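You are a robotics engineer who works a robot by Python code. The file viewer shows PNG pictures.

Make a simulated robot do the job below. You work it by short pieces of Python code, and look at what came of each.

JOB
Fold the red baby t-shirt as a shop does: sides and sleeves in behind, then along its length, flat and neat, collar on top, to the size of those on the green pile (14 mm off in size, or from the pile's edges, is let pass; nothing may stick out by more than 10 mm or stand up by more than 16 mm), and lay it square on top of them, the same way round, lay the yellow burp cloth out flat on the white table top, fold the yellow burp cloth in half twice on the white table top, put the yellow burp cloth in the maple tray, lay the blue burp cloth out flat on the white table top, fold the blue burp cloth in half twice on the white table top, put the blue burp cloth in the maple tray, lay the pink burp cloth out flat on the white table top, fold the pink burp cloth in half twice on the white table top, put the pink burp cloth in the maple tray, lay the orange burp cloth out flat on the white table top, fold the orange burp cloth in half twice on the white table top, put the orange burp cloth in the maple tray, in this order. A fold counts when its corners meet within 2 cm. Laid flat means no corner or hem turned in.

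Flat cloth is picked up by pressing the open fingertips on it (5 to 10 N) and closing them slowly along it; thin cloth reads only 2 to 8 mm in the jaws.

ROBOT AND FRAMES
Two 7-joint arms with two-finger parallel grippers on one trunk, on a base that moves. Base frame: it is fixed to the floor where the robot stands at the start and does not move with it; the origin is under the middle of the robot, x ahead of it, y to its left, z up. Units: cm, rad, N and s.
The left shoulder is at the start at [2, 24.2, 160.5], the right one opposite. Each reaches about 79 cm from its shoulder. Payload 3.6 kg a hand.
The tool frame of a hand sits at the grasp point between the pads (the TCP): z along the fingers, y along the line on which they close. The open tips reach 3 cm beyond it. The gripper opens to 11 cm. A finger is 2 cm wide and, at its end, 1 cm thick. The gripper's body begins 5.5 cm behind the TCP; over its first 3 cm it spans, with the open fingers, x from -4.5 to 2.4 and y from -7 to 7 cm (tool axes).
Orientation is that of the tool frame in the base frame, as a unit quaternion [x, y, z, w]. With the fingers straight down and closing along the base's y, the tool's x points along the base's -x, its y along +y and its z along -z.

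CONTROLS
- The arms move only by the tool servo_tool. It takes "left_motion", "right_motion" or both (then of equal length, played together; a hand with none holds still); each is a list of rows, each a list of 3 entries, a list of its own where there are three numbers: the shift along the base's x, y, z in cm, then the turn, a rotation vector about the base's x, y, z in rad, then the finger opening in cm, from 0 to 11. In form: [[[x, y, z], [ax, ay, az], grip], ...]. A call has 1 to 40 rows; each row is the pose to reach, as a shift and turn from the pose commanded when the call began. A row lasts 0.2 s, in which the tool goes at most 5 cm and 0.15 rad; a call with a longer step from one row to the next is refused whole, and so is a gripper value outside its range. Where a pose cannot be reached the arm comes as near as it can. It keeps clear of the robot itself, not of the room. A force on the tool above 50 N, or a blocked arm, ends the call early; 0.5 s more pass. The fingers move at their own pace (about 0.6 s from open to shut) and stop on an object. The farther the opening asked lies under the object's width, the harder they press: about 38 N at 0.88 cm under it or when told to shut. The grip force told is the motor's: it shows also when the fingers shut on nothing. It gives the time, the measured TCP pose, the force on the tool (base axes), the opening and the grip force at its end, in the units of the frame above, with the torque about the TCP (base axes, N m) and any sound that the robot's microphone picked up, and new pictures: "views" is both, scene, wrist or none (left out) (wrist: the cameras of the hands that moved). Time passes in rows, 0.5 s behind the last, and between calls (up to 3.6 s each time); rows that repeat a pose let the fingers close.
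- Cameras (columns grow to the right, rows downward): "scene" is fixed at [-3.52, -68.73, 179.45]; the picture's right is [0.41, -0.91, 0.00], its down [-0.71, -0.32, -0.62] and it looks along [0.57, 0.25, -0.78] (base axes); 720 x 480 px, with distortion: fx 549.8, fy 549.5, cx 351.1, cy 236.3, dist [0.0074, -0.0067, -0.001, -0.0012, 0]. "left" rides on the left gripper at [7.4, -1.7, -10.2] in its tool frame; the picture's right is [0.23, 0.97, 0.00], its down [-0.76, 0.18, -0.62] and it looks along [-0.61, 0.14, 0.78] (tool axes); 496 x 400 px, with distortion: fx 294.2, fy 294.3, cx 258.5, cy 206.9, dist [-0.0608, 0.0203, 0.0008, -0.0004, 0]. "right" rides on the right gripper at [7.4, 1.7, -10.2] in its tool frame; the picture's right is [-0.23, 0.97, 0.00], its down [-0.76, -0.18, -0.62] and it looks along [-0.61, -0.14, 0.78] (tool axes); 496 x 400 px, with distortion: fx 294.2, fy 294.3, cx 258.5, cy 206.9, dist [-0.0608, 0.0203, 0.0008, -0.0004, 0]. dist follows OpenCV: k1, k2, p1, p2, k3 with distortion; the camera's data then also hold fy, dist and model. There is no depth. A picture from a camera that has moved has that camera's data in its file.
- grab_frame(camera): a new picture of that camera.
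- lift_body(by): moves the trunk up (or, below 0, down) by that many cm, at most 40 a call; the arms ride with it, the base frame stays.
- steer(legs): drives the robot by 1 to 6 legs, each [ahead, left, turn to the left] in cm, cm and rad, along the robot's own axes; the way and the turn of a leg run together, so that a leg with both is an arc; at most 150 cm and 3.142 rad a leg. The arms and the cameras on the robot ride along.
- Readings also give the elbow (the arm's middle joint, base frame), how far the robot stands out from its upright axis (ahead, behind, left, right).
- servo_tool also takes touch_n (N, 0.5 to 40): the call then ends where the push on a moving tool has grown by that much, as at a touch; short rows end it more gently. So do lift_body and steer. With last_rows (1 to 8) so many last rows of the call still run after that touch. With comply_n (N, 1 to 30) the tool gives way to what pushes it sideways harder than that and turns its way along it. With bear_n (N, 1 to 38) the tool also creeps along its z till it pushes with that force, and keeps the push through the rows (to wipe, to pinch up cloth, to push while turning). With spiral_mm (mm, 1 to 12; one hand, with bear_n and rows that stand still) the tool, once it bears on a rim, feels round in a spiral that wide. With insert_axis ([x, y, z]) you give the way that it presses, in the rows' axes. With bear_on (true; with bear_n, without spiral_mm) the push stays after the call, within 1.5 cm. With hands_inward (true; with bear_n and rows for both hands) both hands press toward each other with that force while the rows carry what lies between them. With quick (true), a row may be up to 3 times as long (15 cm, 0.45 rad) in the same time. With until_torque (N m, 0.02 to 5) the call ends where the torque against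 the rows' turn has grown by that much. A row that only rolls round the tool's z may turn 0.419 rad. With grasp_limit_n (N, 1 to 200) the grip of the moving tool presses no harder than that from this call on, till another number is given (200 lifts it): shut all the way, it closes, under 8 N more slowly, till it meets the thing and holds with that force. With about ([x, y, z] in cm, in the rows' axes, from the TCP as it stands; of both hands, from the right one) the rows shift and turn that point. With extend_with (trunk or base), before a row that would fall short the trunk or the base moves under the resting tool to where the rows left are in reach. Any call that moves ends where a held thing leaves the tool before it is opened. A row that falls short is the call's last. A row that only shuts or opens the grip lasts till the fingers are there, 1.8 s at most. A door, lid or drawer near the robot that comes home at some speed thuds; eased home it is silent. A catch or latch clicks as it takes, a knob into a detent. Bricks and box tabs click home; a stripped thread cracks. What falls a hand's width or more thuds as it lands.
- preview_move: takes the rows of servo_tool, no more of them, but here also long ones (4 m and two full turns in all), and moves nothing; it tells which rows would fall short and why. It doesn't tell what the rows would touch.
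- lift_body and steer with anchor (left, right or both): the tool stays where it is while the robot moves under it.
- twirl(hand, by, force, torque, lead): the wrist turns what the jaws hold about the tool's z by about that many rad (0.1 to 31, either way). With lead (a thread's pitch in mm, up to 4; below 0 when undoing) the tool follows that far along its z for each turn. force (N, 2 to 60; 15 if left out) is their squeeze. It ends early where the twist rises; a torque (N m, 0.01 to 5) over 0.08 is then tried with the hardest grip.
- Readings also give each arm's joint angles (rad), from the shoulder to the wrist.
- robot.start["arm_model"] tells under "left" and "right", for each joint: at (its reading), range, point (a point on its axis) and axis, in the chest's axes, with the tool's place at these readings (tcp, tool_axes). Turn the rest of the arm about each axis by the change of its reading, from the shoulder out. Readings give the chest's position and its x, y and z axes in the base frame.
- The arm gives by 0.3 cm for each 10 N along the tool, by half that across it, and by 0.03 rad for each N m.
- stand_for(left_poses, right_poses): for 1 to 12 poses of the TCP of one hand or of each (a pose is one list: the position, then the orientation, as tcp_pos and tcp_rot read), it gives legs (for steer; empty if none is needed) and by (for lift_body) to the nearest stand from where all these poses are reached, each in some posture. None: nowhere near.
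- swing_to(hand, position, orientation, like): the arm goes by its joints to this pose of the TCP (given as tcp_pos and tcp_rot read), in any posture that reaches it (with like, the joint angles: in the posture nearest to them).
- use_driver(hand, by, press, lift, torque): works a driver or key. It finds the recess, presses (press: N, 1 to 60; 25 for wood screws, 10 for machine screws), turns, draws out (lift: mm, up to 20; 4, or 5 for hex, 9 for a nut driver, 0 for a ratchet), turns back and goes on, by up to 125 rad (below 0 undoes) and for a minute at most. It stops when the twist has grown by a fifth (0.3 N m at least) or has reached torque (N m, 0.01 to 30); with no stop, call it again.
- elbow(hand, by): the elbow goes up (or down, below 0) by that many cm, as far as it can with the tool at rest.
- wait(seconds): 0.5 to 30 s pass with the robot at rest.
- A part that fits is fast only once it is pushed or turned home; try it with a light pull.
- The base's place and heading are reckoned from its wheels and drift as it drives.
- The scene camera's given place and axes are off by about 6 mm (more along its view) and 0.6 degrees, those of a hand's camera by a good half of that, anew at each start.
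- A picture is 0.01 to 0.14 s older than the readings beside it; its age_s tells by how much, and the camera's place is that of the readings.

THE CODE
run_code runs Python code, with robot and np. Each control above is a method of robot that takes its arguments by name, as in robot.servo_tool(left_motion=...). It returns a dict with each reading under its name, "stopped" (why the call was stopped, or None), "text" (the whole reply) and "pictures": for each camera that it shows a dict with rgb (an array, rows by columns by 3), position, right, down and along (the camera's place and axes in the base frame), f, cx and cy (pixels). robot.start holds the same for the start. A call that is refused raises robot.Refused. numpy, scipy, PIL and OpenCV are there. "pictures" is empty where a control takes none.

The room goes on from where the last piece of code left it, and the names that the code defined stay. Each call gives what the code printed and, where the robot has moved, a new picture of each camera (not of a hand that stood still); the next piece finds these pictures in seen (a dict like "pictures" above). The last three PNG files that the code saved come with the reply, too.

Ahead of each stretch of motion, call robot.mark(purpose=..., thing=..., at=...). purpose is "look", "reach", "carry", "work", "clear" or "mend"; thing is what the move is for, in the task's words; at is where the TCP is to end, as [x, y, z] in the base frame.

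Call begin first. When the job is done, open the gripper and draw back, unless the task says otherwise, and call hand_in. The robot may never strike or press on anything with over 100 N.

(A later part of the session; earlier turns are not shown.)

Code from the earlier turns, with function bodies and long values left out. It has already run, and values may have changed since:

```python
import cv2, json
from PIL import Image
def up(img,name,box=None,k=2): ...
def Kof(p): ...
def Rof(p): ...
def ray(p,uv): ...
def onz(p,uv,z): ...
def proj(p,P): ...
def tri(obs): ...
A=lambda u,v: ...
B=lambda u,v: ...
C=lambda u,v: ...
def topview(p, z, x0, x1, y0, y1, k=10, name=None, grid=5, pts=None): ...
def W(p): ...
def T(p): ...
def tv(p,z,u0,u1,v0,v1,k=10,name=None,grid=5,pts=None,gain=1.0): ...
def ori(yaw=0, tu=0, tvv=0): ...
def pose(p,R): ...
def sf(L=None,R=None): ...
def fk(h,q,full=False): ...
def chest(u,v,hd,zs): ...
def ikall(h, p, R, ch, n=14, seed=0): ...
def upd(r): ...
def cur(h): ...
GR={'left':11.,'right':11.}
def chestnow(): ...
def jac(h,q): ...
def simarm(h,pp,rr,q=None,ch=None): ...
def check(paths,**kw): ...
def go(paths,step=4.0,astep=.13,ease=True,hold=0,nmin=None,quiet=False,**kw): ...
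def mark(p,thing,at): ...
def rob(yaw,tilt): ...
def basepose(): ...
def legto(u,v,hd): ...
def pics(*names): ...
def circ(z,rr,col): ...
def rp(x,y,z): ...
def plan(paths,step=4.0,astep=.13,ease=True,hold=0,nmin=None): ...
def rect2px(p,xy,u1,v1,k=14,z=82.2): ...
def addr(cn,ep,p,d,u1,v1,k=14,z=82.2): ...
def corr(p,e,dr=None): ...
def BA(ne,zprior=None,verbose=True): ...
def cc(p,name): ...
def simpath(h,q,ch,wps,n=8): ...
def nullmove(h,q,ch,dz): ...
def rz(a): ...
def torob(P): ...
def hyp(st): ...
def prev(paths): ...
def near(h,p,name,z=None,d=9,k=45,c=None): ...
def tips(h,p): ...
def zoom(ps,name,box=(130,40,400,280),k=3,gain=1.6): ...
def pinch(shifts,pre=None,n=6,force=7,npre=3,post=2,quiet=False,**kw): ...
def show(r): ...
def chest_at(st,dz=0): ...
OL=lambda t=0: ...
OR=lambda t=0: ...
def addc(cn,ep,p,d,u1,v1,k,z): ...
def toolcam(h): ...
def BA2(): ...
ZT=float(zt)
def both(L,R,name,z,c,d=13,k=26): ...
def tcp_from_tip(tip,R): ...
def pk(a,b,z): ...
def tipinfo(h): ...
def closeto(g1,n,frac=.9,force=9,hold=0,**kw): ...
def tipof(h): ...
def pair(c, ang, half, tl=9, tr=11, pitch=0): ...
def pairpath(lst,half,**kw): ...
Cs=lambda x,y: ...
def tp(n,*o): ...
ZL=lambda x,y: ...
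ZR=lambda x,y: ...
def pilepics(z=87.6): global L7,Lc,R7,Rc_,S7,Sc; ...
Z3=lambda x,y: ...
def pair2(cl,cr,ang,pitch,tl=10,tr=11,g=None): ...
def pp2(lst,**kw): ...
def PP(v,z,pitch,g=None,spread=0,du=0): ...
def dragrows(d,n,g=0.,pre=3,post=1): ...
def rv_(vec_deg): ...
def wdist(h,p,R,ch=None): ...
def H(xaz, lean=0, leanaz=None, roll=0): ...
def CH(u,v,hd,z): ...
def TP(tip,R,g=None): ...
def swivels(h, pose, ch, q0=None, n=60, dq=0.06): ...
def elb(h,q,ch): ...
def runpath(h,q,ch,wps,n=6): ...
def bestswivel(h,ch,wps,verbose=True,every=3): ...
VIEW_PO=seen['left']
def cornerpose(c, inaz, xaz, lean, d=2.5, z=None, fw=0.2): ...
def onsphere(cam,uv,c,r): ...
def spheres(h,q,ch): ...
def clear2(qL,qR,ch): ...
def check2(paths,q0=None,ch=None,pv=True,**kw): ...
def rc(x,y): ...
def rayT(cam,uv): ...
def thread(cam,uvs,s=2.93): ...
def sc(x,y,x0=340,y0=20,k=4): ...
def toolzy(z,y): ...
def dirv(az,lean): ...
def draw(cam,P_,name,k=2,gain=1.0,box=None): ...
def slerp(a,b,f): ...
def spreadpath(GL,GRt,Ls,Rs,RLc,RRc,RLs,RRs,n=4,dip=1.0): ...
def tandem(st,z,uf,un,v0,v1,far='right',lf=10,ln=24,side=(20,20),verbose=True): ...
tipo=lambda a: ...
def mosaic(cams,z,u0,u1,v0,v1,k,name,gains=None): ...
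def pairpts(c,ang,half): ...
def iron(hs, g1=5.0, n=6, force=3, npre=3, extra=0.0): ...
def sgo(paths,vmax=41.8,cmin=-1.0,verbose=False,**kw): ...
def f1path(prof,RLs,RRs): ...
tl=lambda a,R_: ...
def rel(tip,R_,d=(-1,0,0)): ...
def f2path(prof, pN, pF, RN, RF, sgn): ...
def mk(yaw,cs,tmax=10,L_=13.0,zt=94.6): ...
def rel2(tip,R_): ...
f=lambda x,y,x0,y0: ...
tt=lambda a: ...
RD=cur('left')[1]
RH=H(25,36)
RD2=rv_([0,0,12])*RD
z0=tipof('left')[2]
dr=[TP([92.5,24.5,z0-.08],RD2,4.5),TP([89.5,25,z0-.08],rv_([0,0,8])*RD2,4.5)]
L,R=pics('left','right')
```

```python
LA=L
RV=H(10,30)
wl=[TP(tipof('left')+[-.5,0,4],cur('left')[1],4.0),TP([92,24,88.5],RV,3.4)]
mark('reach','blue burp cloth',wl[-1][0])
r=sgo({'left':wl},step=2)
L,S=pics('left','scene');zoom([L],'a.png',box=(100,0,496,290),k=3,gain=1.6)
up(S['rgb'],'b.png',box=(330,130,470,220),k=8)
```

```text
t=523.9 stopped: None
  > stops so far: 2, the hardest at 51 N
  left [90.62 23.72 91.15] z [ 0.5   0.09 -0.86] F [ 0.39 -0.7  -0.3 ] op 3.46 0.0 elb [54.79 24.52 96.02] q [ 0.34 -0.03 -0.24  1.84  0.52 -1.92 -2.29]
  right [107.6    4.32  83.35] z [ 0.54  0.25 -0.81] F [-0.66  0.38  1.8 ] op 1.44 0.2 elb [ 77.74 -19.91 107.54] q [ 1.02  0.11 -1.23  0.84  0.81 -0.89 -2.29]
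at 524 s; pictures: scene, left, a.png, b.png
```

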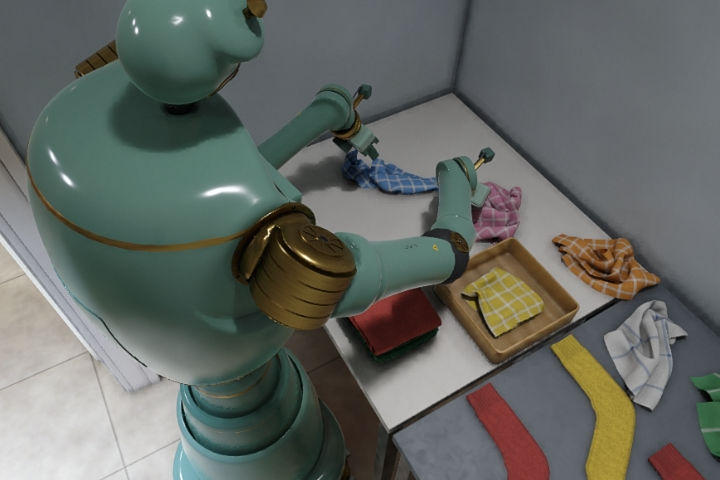

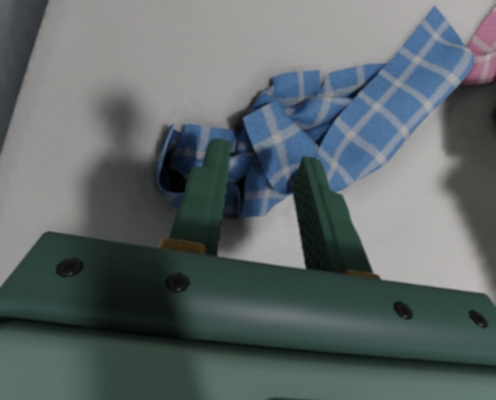

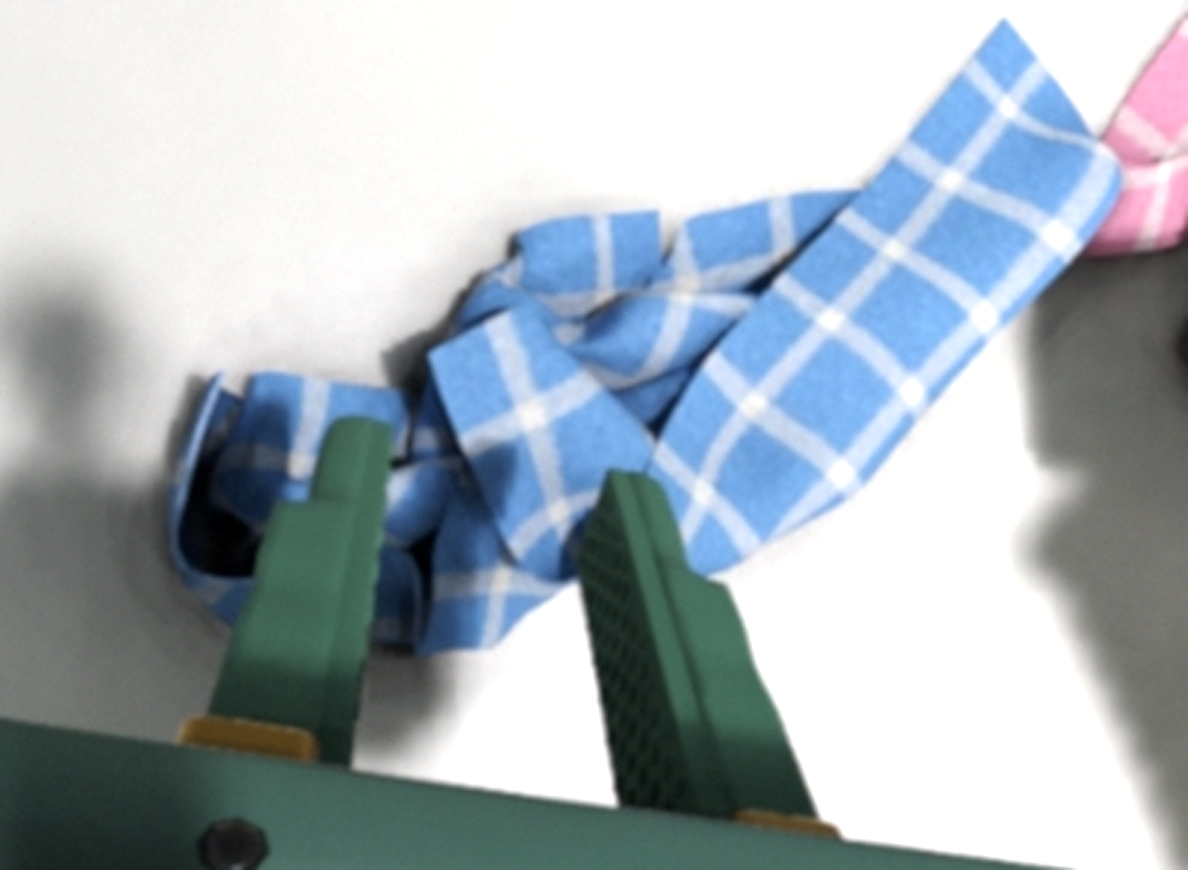

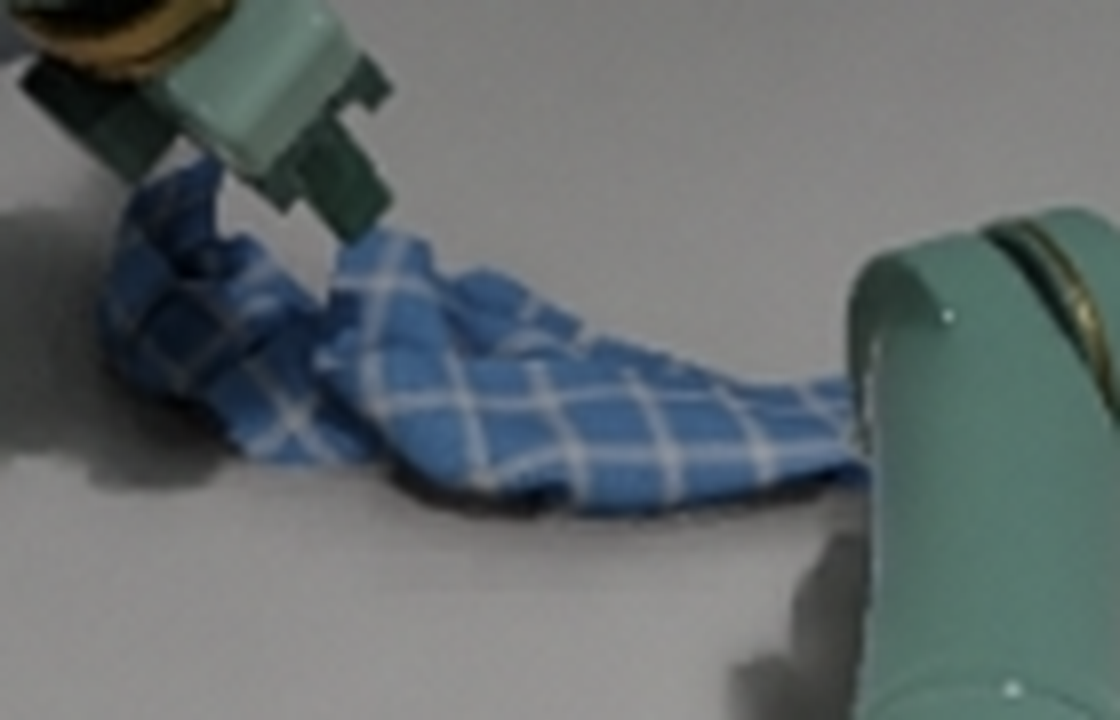

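```python
Lc,Sc=cc(L,'left'),cc(S,'scene');LAc=cc(LA,'left')
fl=lambda x,y:(100+x/3-.5,y/3-.5);fs=lambda x,y:(330+x/8-.5,130+y/8-.5)
tp('B',(Lc,fl(428,352)),(Sc,fs(378,228)))
tp('B (LA)',(Lc,fl(428,352)),(LAc,(300,37.5)))
tp('cross9',(Lc,fl(530,415)),(Sc,fs(380,287)))
tp('cross9 (LA)',(Lc,fl(530,415)),(LAc,(341,74)))
tp('edge9',(Lc,fl(505,318)),(Sc,fs(402,240)))
tp('side1',(Lc,fl(458,445)),(Sc,fs(335,283)))
tp('edge8',(Lc,fl(590,378)),(Sc,fs(437,293)))
tp('cross b',(Lc,fl(558,510)),(Sc,fs(372,365)))
Rc_=cc(R,'right')
tp('A',(Lc,fl(1003,20)),(Rc_,(323/3-.5,50+212/3-.5)))
zoom([LA],'a.png',box=(250,10,450,190),k=5,gain=1.6)
```

```text
B [94.97 25.66 83.5 ] [0.19, 0.19]
B (LA) [94.68 25.88 84.11] [0.13, 0.13]
cross9 [94.09 23.23 83.56] [0.3, 0.3]
cross9 (LA) [94.34 23.29 83.7 ] [0.17, 0.17]
edge9 [95.77 24.55 83.69] [0.35, 0.35]
side1 [93.04 24.42 83.17] [0.14, 0.14]
edge8 [95.44 22.2  83.52] [0.23, 0.23]
cross b [92.57 21.5  82.37] [0.11, 0.11]
A [109.56  14.29  80.26] [0.19, 0.19]
at 524 s; pictures: a.png
```

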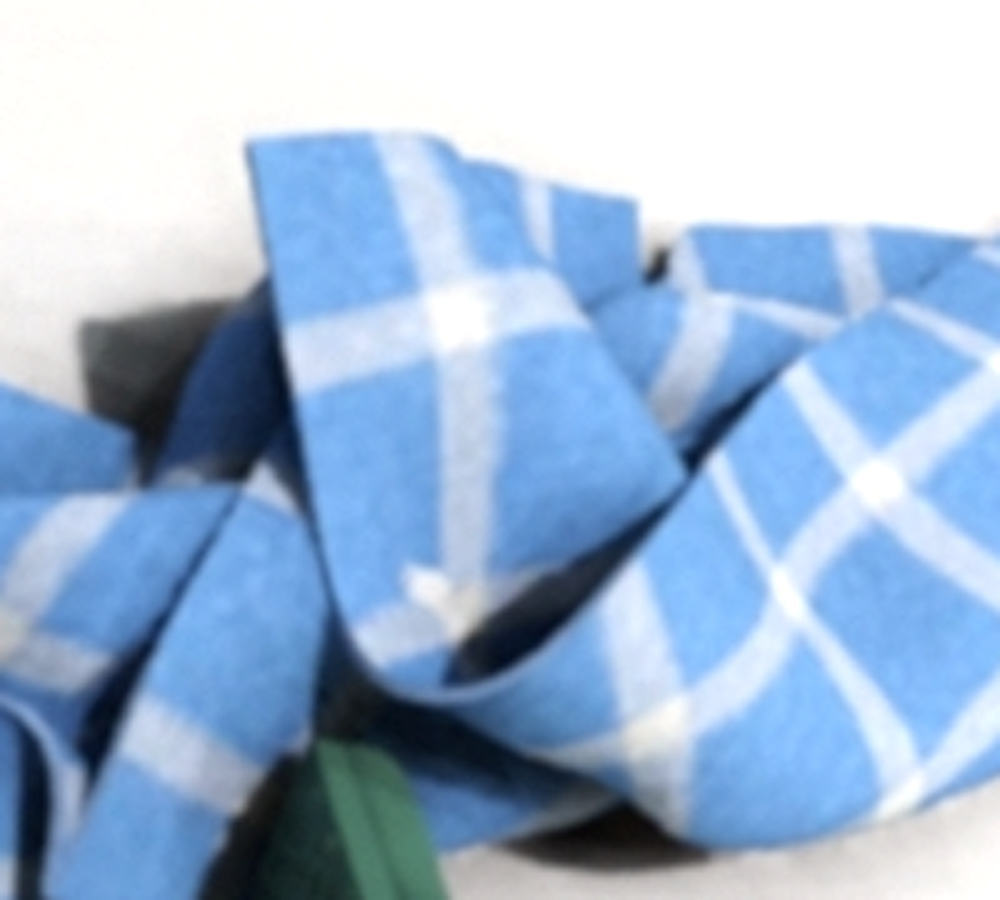

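```python
RB_=H(76,12)
wl=[TP([94.35,23.85,86.6],RB_,4.6)]
check2({'left':wl},step=2.5)
r=sgo({'left':wl},step=2.5)
L2=pics('left')[0];zoom([L2],'a.png',box=(120,40,420,270),k=4,gain=1.6)
```

```text
12 rows: every row is in reach
  left q_end [ 0.7  -0.4   0.16  1.25  0.1  -2.15 -1.29] elb [ 64.9  16.  103.4] | arm max v 32.3, elbow min z 96.0, q2min -0.40 q4min 1.25 q6 -2.15..-1.93 err 0.8
  clearance 8.8 (19, 14) row 9
t=526.9 stopped: None
  > stops so far: 2, the hardest at 51 N
  left [94.15 23.18 89.49] z [ 0.05  0.2  -0.98] F [ 0.74  0.17 -0.6 ] op 4.56 0.2 elb [ 64.79  19.6  102.48] q [ 0.69 -0.26 -0.07  1.25  0.46 -2.29 -1.04]
  right [107.67   4.29  83.46] z [ 0.54  0.25 -0.81] F [-0.42 -0.44  3.5 ] op 1.44 0.0 elb [ 77.53 -19.53 107.56] q [ 1.02  0.11 -1.23  0.83  0.81 -0.89 -2.29]
at 527 s; pictures: scene, left, a.png
```

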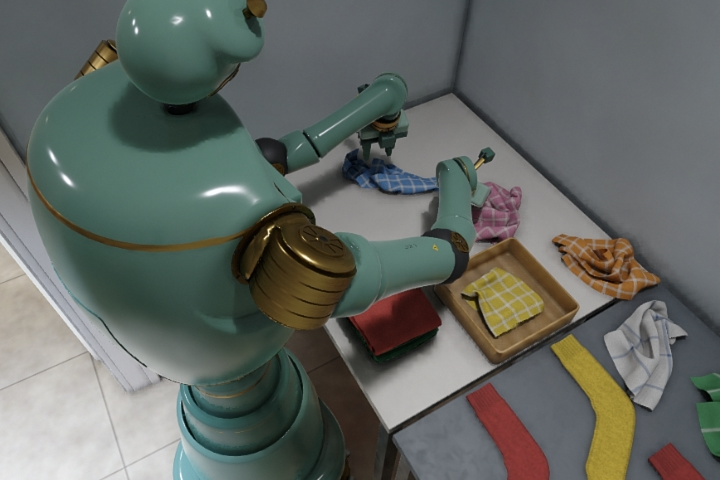

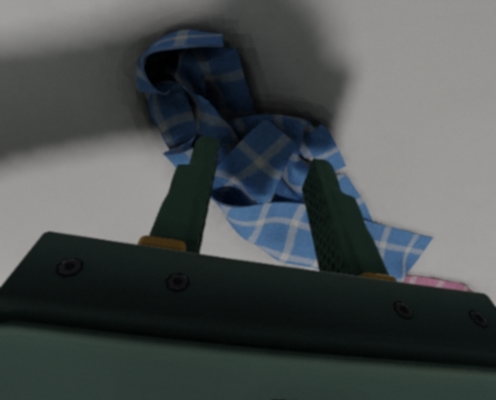

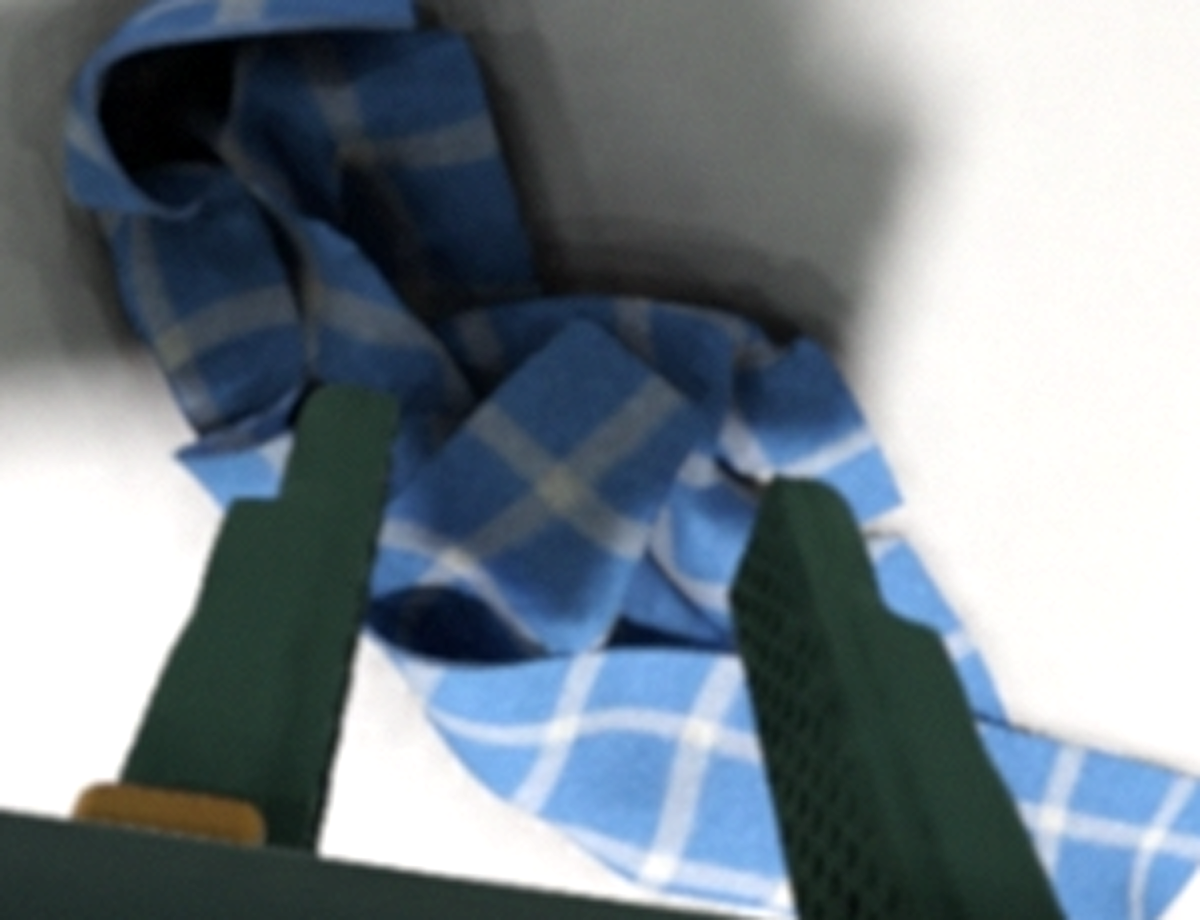

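```python
L2c=cc(L2,'left');f2=lambda x,y:(120+x/4-.5,40+y/4-.5)
Bp=tp('B',(L2c,f2(580,318)),(Lc,fl(428,352)),(LAc,(300,37.5)),(Sc,fs(378,228)))
C9=tp('cross9',(L2c,f2(565,490)),(Lc,fl(530,415)),(LAc,(341,74)),(Sc,fs(380,287)))
d=(C9-Bp);d[2]=0;d/=np.linalg.norm(d);print(np.degrees(np.arctan2(d[1],d[0])))
pg=Bp+d*2.0;pg[2]=82.55;print(pg)
r=sgo({'left':[TP(pg,RB_,4.6)]},step=1.5,quiet=True)
L3=pics('left')[0]
r=upd(robot.servo_tool(left_motion=[[[0,0,-.02*i],[0,0,0],float(g)] for i,g in enumerate([3.7,2.8,1.9,1.0,0,0,0])],views='none'));GR['left']=0.;show(r)
L4=pics('left')[0];zoom([L3,L4],'a.png',box=(150,60,380,260),k=3,gain=1.8)
```

```text
B [94.78 25.67 83.84] [0.31, 0.08, 0.37, 0.38]
cross9 [94.14 23.21 83.76] [0.29, 0.21, 0.29, 0.41]
-104.52721079637953
[94.28 23.74 82.55]
t=535.5 stopped: None
  > stops so far: 2, the hardest at 51 N
  left [94.13 23.2  85.25] z [ 0.05  0.2  -0.98] F [0.24 0.18 0.2 ] op 0.3 14.0 elb [ 64.35  21.46 101.49] q [ 0.68 -0.2  -0.14  1.15  0.44 -2.12 -1.07]
  right [107.66   4.29  83.46] z [ 0.54  0.25 -0.81] F [-0.2  0.1  2.9] op 1.44 0.0 elb [ 77.53 -19.53 107.56] q [ 1.02  0.11 -1.23  0.83  0.81 -0.89 -2.29]
at 536 s; pictures: scene, left, a.png
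```

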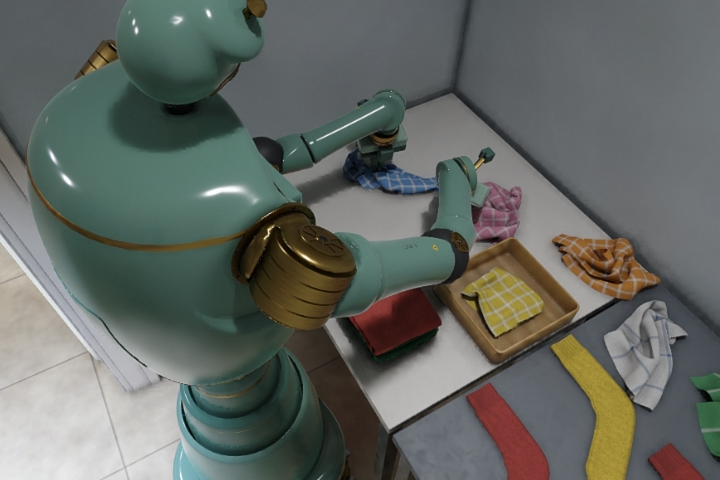

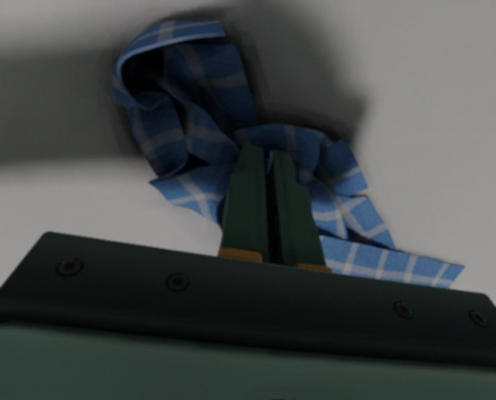

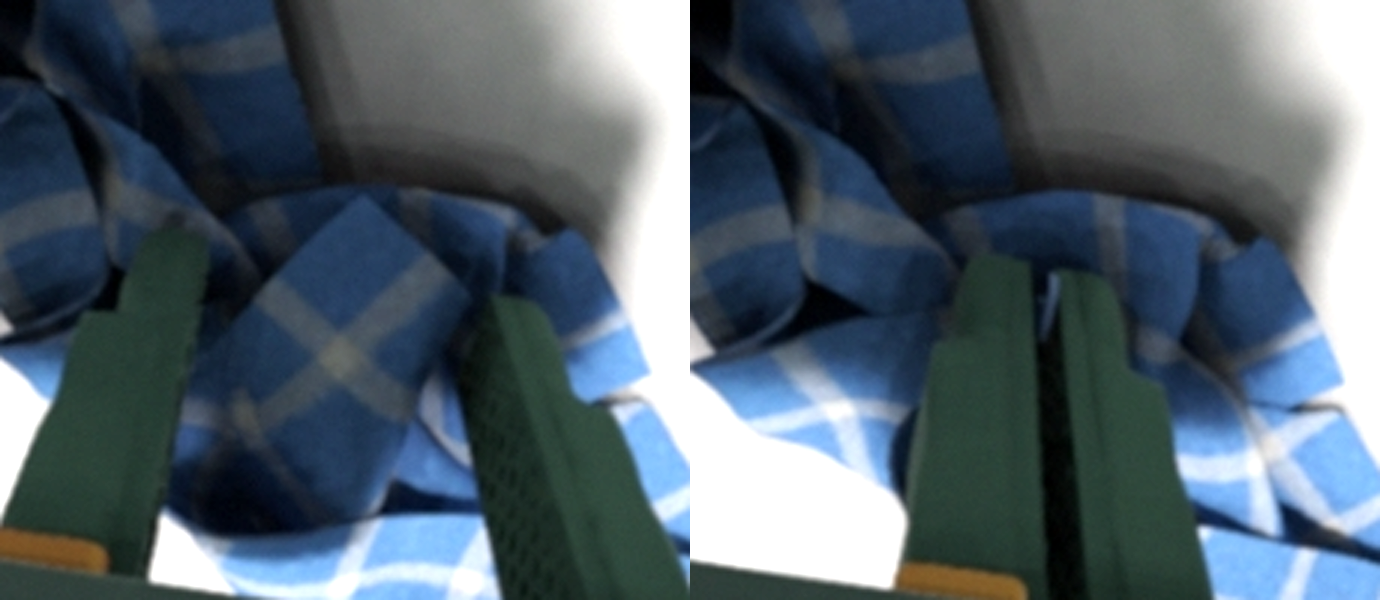

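```python
r=upd(robot.servo_tool(right_motion=[[[0,0,-.15],[0,0,0],1.5],[[0,0,-.3],[0,0,0],1.5],[[0,0,-.3],[0,0,0],1.5],[[0,0,-.3],[0,0,0],1.5]],views='none'));print(T(r['right_force']),r['left_opening'],r['left_grip_force'])
RB2=H(100,14,60)
wl=[TP([93,24.8,86],RB_,0),TP([90,27,87.5],slerp(RB_,RB2,.6),0),TP([86,29.5,88],RB2,0)]
mark('mend','blue burp cloth',wl[-1][0])
check2({'left':wl},step=1.2)
r=sgo({'left':wl},step=1.2,touch_n=8)
L,R,S=pics('left','right','scene');zoom([R],'a.png',box=(0,50,330,300),k=3,gain=1.2);up(S['rgb'],'b.png',box=(300,120,470,230),k=6)
```

```text
[-1.56  0.59  7.3 ] 0.3 13.1
13 rows: every row is in reach
  left q_end [ 0.41 -0.3   0.08  1.79  0.39 -2.4  -0.87] elb [57.7 17.5 98. ] | arm max v 36.6, elbow min z 98.0, q2min -0.30 q4min 1.16 q6 -2.40..-2.14 err 0.0
  clearance 7.3 (19, 14) row 0
t=542.5 stopped: stopped in row 13 (left hand): the force on the tool changed by as much as was asked; the commanded pose now lies on the row's line, as far along as the tool got
  > stops so far: 2, the hardest at 51 N
  > stopped in row 13 (left hand): the force on the tool changed by as much as was asked; the commanded pose now lies on the row's line, as far along as the tool got
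  left [85.81 28.59 90.97] z [ 0.12  0.21 -0.97] F [ 0.78 -2.41  0.  ] op 0.3 13.7 elb [57.45 21.4  97.04] q [ 0.41 -0.17 -0.05  1.78  0.64 -2.53 -0.64]
  right [107.38   4.59  83.45] z [ 0.53  0.26 -0.81] F [-0.79  0.91  2.4 ] op 1.47 0.1 elb [ 77.59 -19.67 107.71] q [ 1.02  0.11 -1.23  0.84  0.81 -0.89 -2.3 ]
at 543 s; pictures: scene, right, left, a.png, b.png
```

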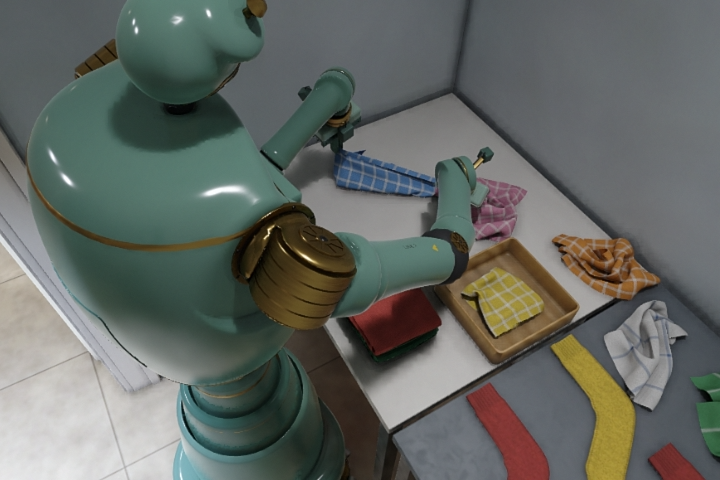

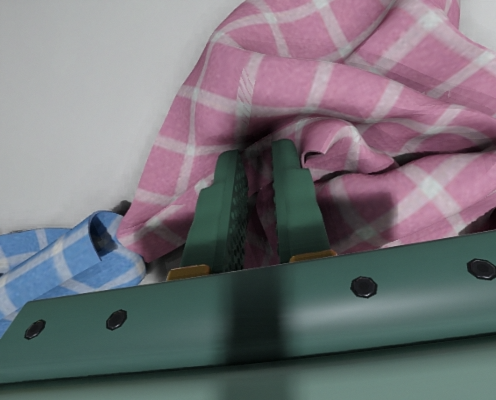

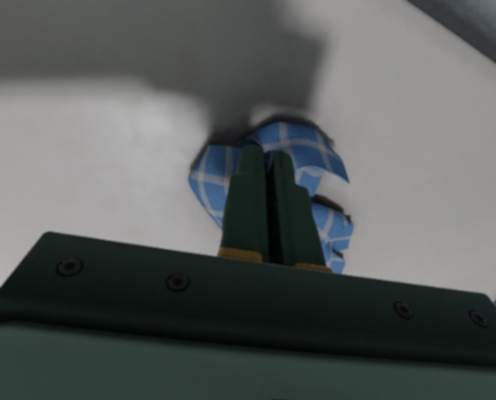

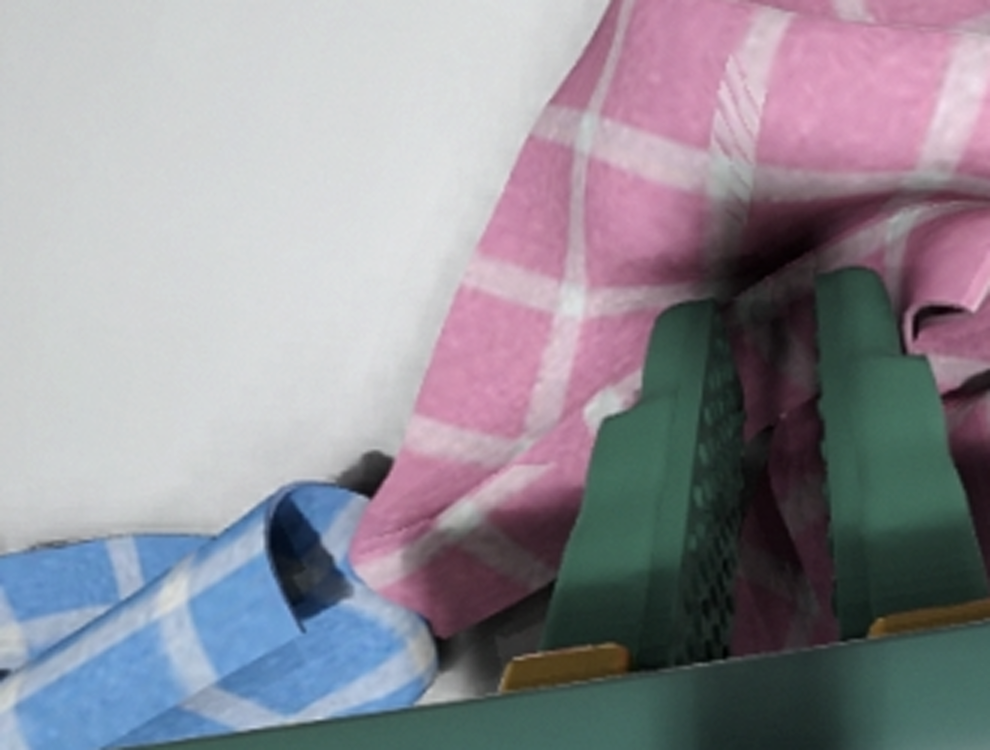

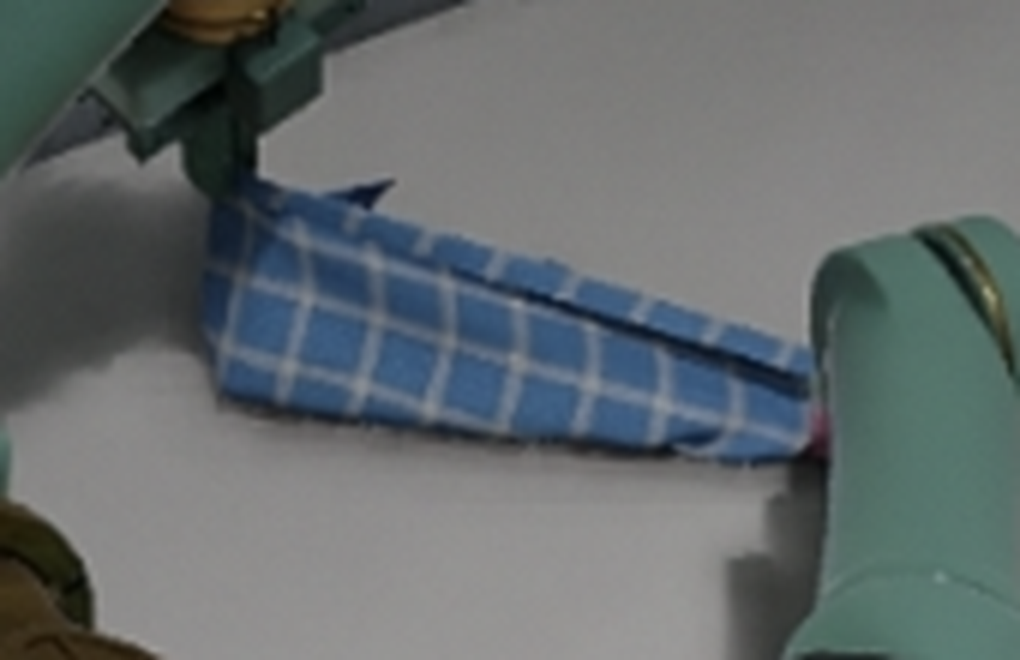

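```python
RH2=H(40,30)
wr=[TP(tipof('right')+[-.3,0,3.5],RH,2.5),TP([103.5,10,87],RH2,4.0)]
mark('mend','pink burp cloth',wr[-1][0])
r=sgo({'right':wr},step=2)
R=pics('right')[0];zoom([R],'a.png',box=(130,30,380,250),k=5,gain=1.3)
```

```text
t=545.1 stopped: None
  > stops so far: 2, the hardest at 51 N
  left [85.79 28.65 91.01] z [ 0.12  0.21 -0.97] F [0.02 0.14 0.1 ] op 0.3 13.1 elb [57.45 21.4  97.04] q [ 0.41 -0.17 -0.05  1.78  0.64 -2.53 -0.64]
  right [102.42   9.08  89.55] z [ 0.38  0.32 -0.87] F [-0.28  0.54 -0.3 ] op 3.97 0.1 elb [ 79.   -20.99 109.08] q [ 1.08  0.15 -1.23  1.13  1.08 -1.21 -2.39]
at 545 s; pictures: scene, right, a.png
```

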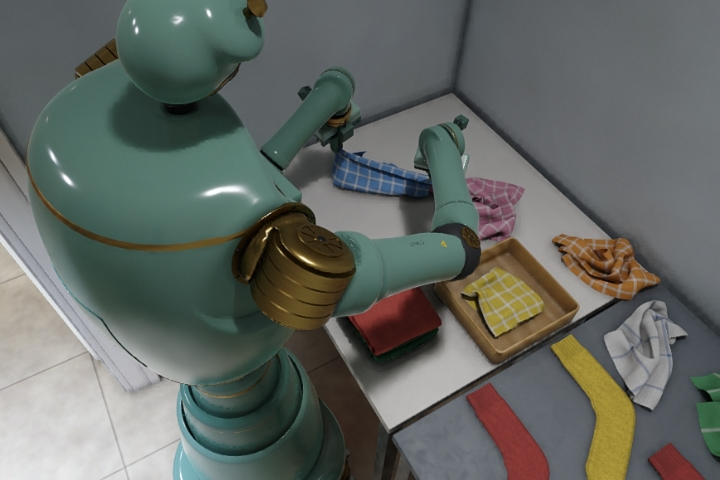

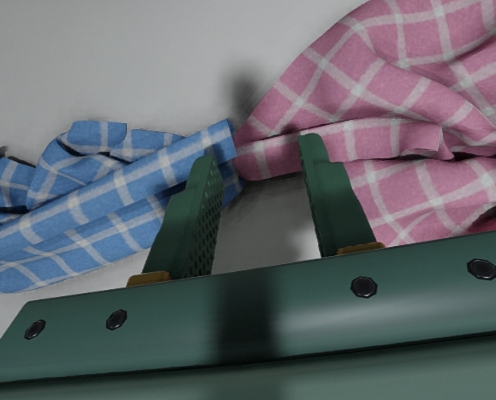

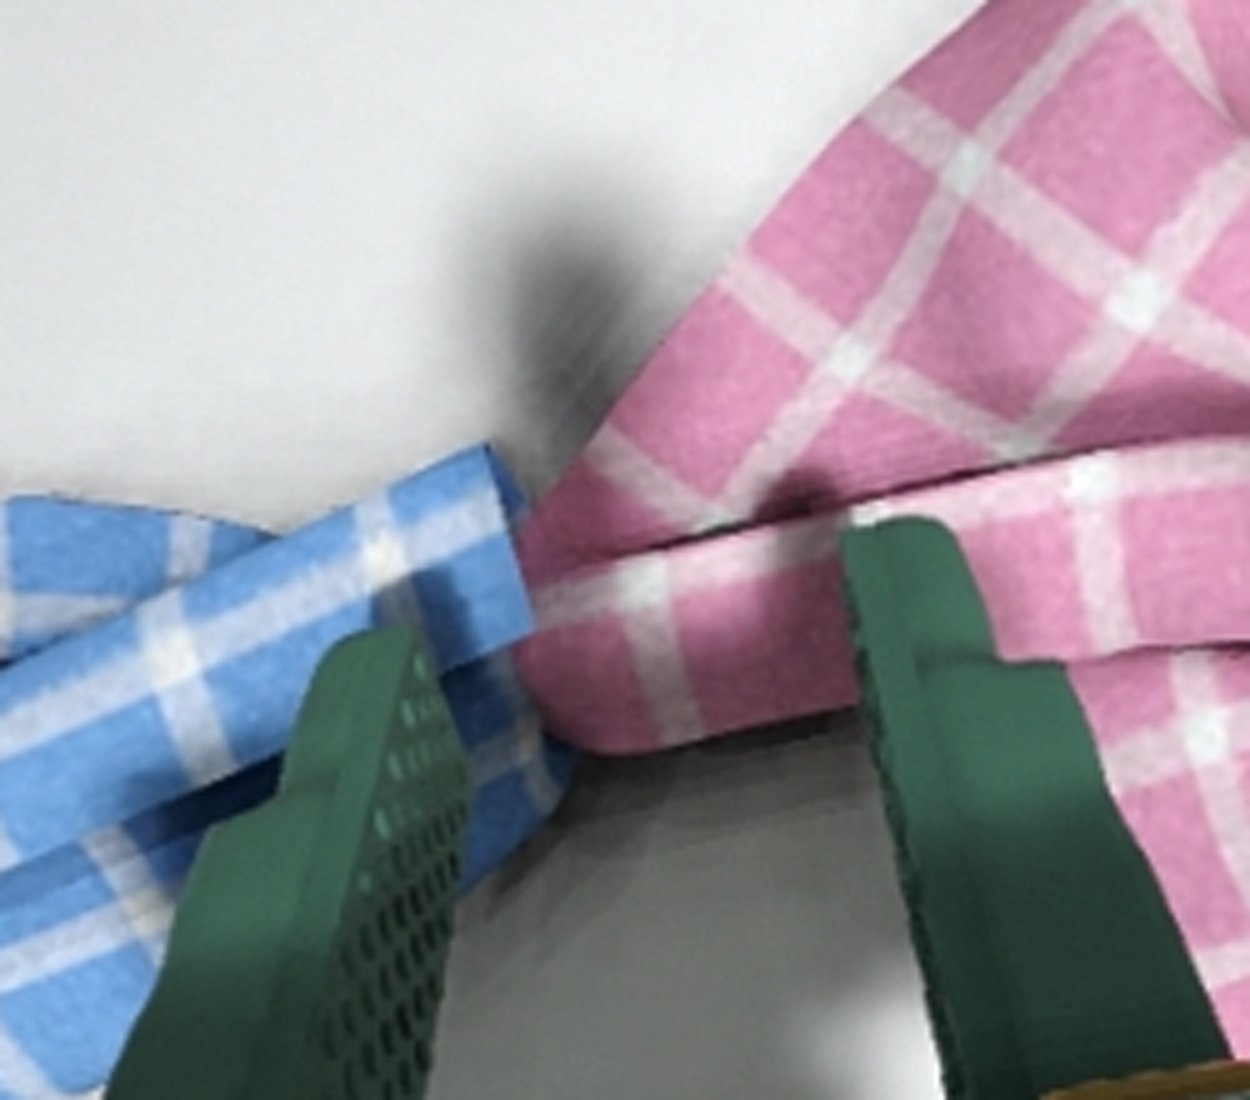

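```python
Rc_=cc(R,'right')
tv(Rc_,ZT+1.3,96,116,-2,20,40,'a.png',grid=2,gain=1.3)
print(tipof('right'),tipof('left'))
```

```text
[103.58  10.04  86.95] [86.16 29.28 88.1 ]
at 545 s; pictures: a.png
```

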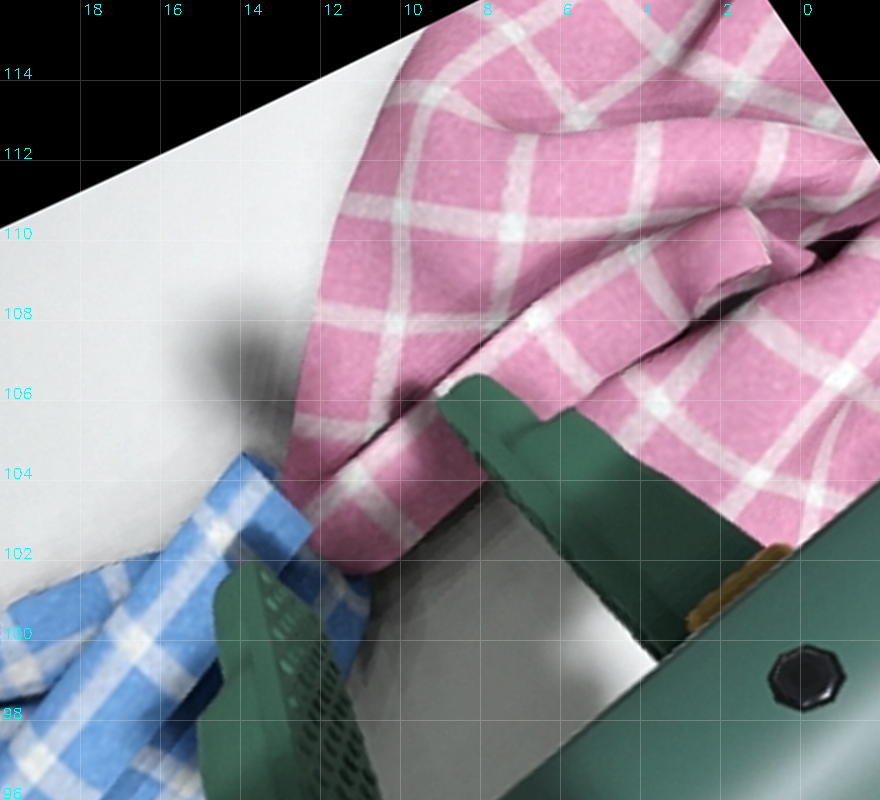

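```python
RH3=H(47,30)
pg=np.array([106.5,10.2,ZT+1.2])
r=sgo({'right':[TP(pg+[-.3,0,2.5],RH3,3.6),TP(pg,RH3,3.6)]},step=1.8,quiet=True)
r=pinch({'right':[0,0,0]},n=6,force=9,npre=4,post=2);print(tipof('right'))
R=pics('right')[0];zoom([R],'a.png',box=(80,30,380,270),k=4,gain=1.3)
```

```text
t=550.9 stopped: None
  > stops so far: 2, the hardest at 51 N
  left [85.72 28.66 91.11] z [ 0.12  0.21 -0.97] F [ 1.94 -0.43  0.2 ] op 0.3 14.1 elb [57.45 21.4  97.04] q [ 0.41 -0.17 -0.05  1.78  0.64 -2.53 -0.64]
  right [105.68   9.33  83.26] z [ 0.34  0.37 -0.86] F [-3.5   0.03 10.2 ] op 0.15 37.8 elb [ 77.82 -14.58 109.59] q [ 1.09 -0.06 -1.19  0.54  1.22 -0.88 -3.01]
[106.71  10.44  80.67]
at 551 s; pictures: scene, right, a.png
```

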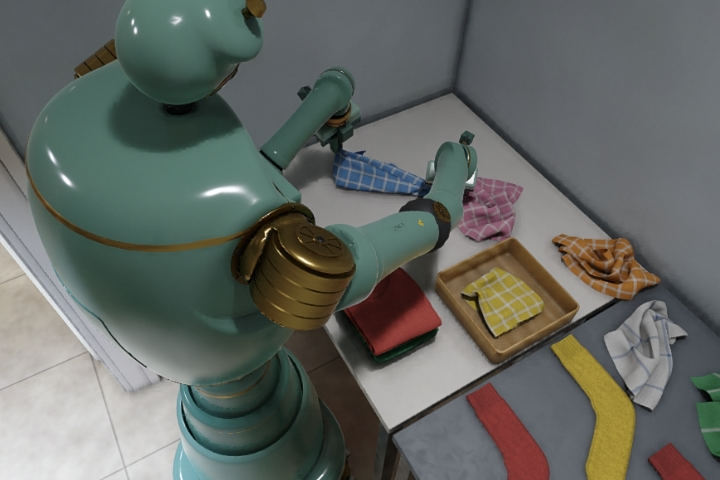

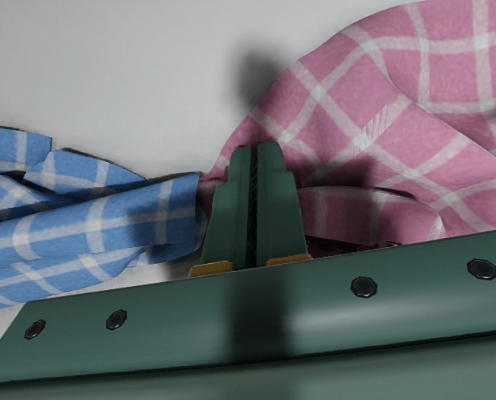

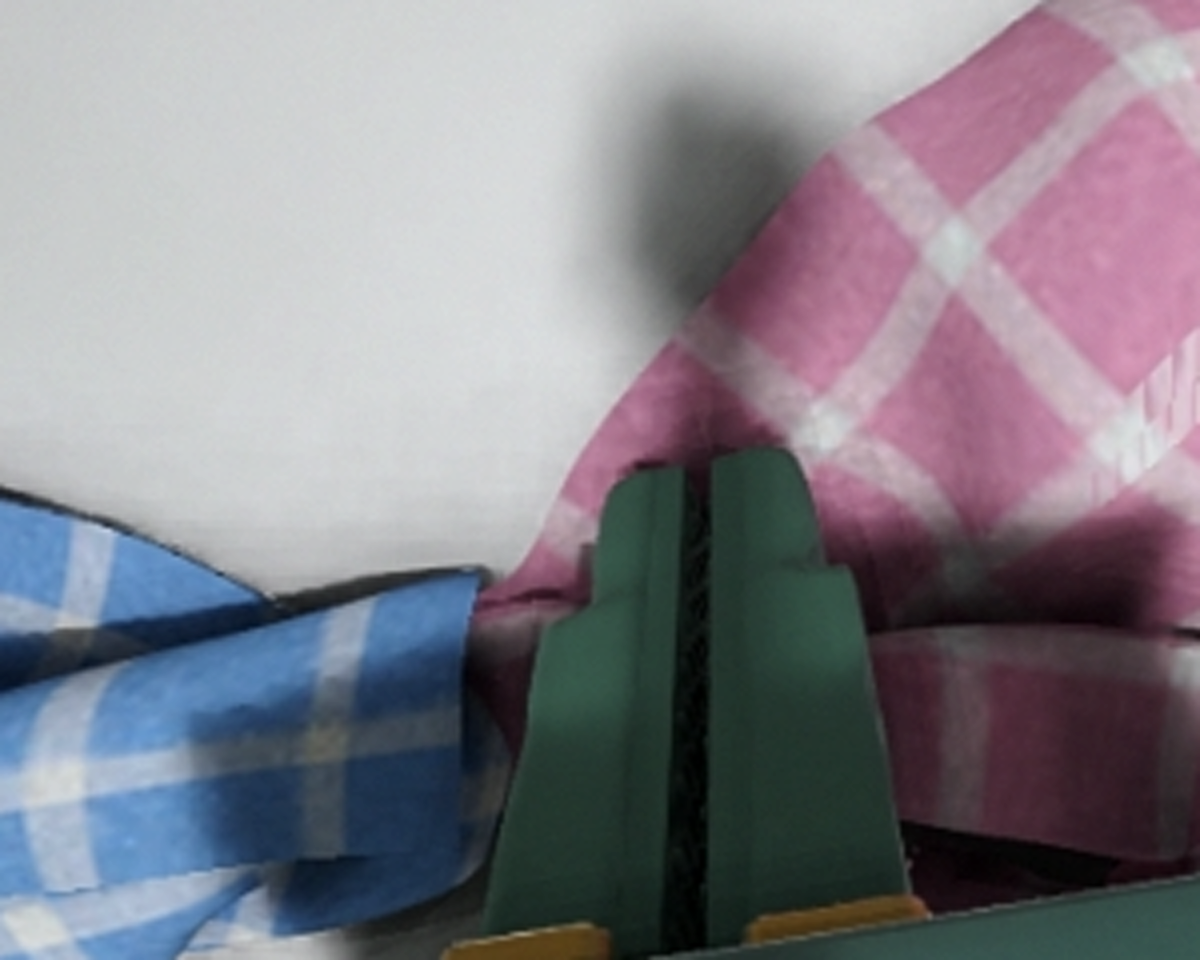

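```python
RH4=H(30,30)
r=sgo({'right':[TP([105.5,9.3,83],slerp(cur('right')[1],RH4,.4),0),TP([103,8,86],RH4,0)]},step=1.3,touch_n=10) if False else go({'right':[TP([105.5,9.6,83],slerp(cur('right')[1],RH4,.4),0),TP([103,8.5,86],RH4,0)]},step=1.3)
R,S=pics('right','scene');zoom([R],'a.png',box=(80,30,380,270),k=4,gain=1.3)
```

```text
t=553.0 stopped: None
  > stops so far: 2, the hardest at 51 N
  left [85.81 28.64 91.03] z [ 0.12  0.21 -0.97] F [-0.3 -0.1 -0.1] op 0.3 14.1 elb [57.1  21.2  97.04] q [ 0.41 -0.17 -0.05  1.78  0.64 -2.53 -0.64]
  right [101.84   7.73  88.22] z [ 0.43  0.25 -0.87] F [ 0.3  0.6 -0.7] op 0.16 38.2 elb [ 79.64 -21.73 109.59] q [ 1.11  0.19 -1.37  1.19  1.03 -1.22 -2.08]
at 554 s; pictures: scene, right, a.png
```

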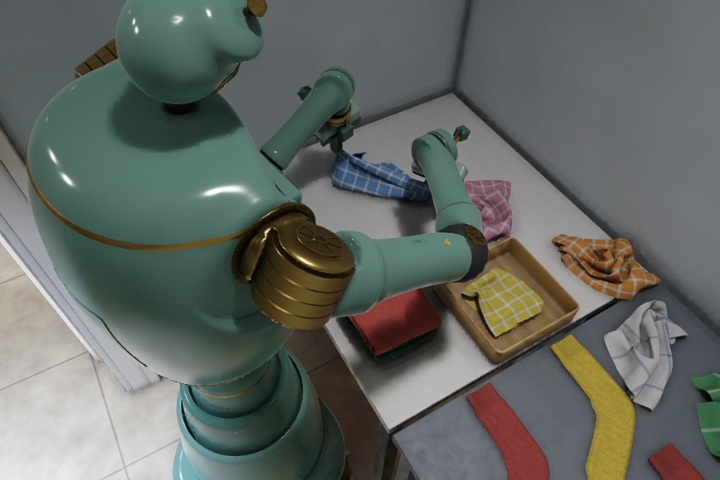

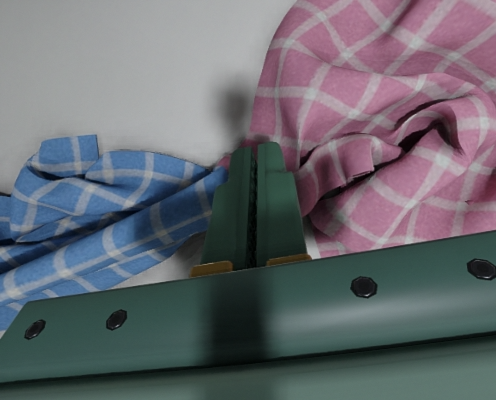

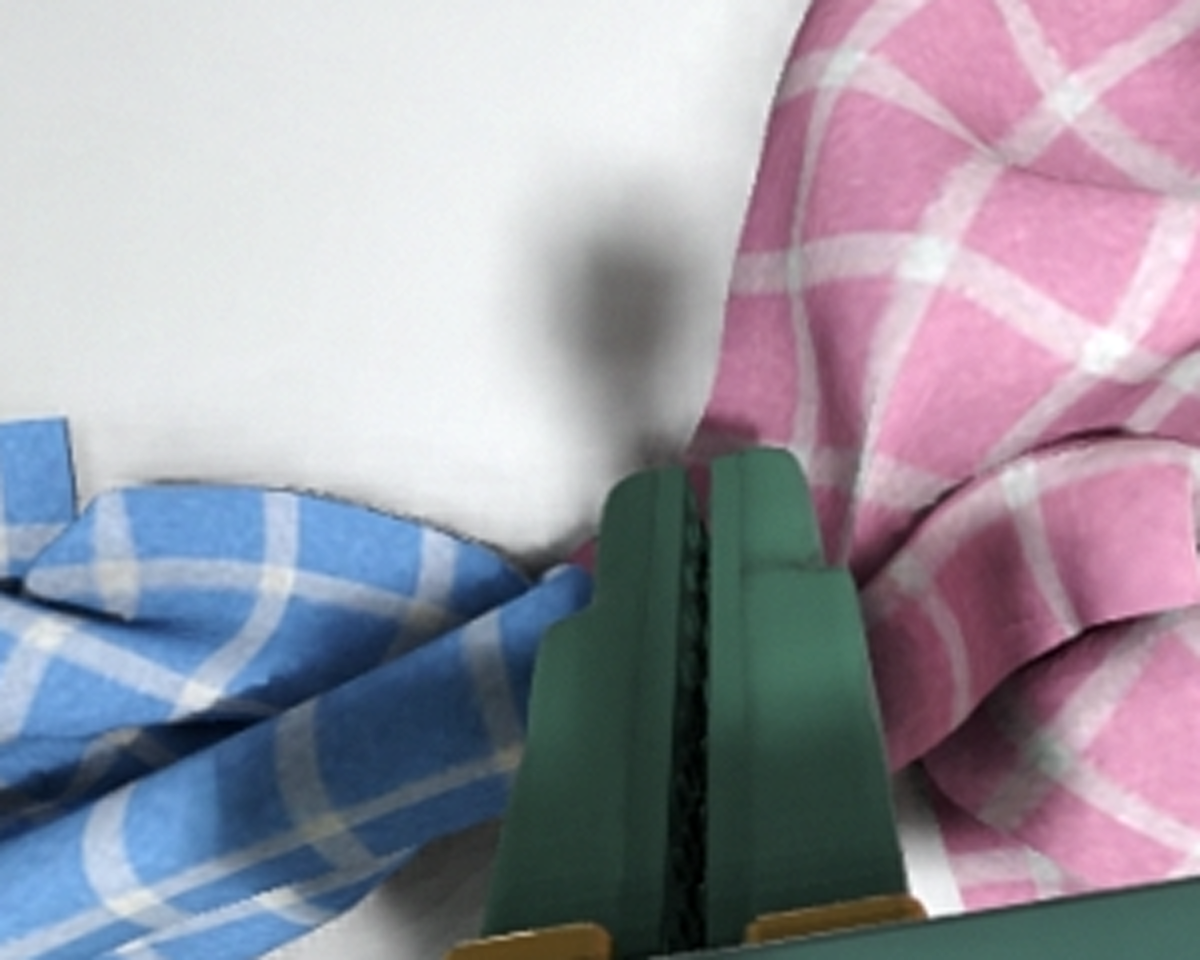

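```python
r=upd(robot.servo_tool(left_motion=[[[0,0,0],[0,0,0],0.]]*3,grasp_limit_n=38,views='none'));print(r['left_opening'],r['left_grip_force'])
d=tipof('right')-tipof('left');d[2]=0;d/=np.linalg.norm(d)
mark('mend','pink burp cloth',cur('right')[0]+d*7)
r=sgo({'right':[TP(tipof('right')+d*7,RH4,0)]},step=.7,ease=False,touch_n=18)
L,R,S=pics('left','right','scene');zoom([R],'a.png',box=(0,30,380,290),k=3,gain=1.3)
```

```text
0.3 13.9
t=563.0 stopped: stopped in row 11 (right hand): the held thing left the tool; the commanded pose is now the measured one
  > stops so far: 2, the hardest at 51 N
  > stopped in row 11 (right hand): the held thing left the tool; the commanded pose is now the measured one
  left [85.83 28.61 91.03] z [ 0.12  0.21 -0.97] F [-0.12 -0.34 -1.6 ] op 0.3 13.7 elb [57.46 21.14 97.17] q [ 0.41 -0.17 -0.04  1.78  0.64 -2.54 -0.64]
  right [105.81   2.52  88.38] z [ 0.43  0.25 -0.87] F [ 0.42 -0.06 -0.8 ] op 0.0 29.3 elb [ 79.63 -24.29 110.74] q [ 1.13  0.27 -1.33  1.11  1.11 -1.13 -2.27]
at 563 s; pictures: scene, right, a.png
```

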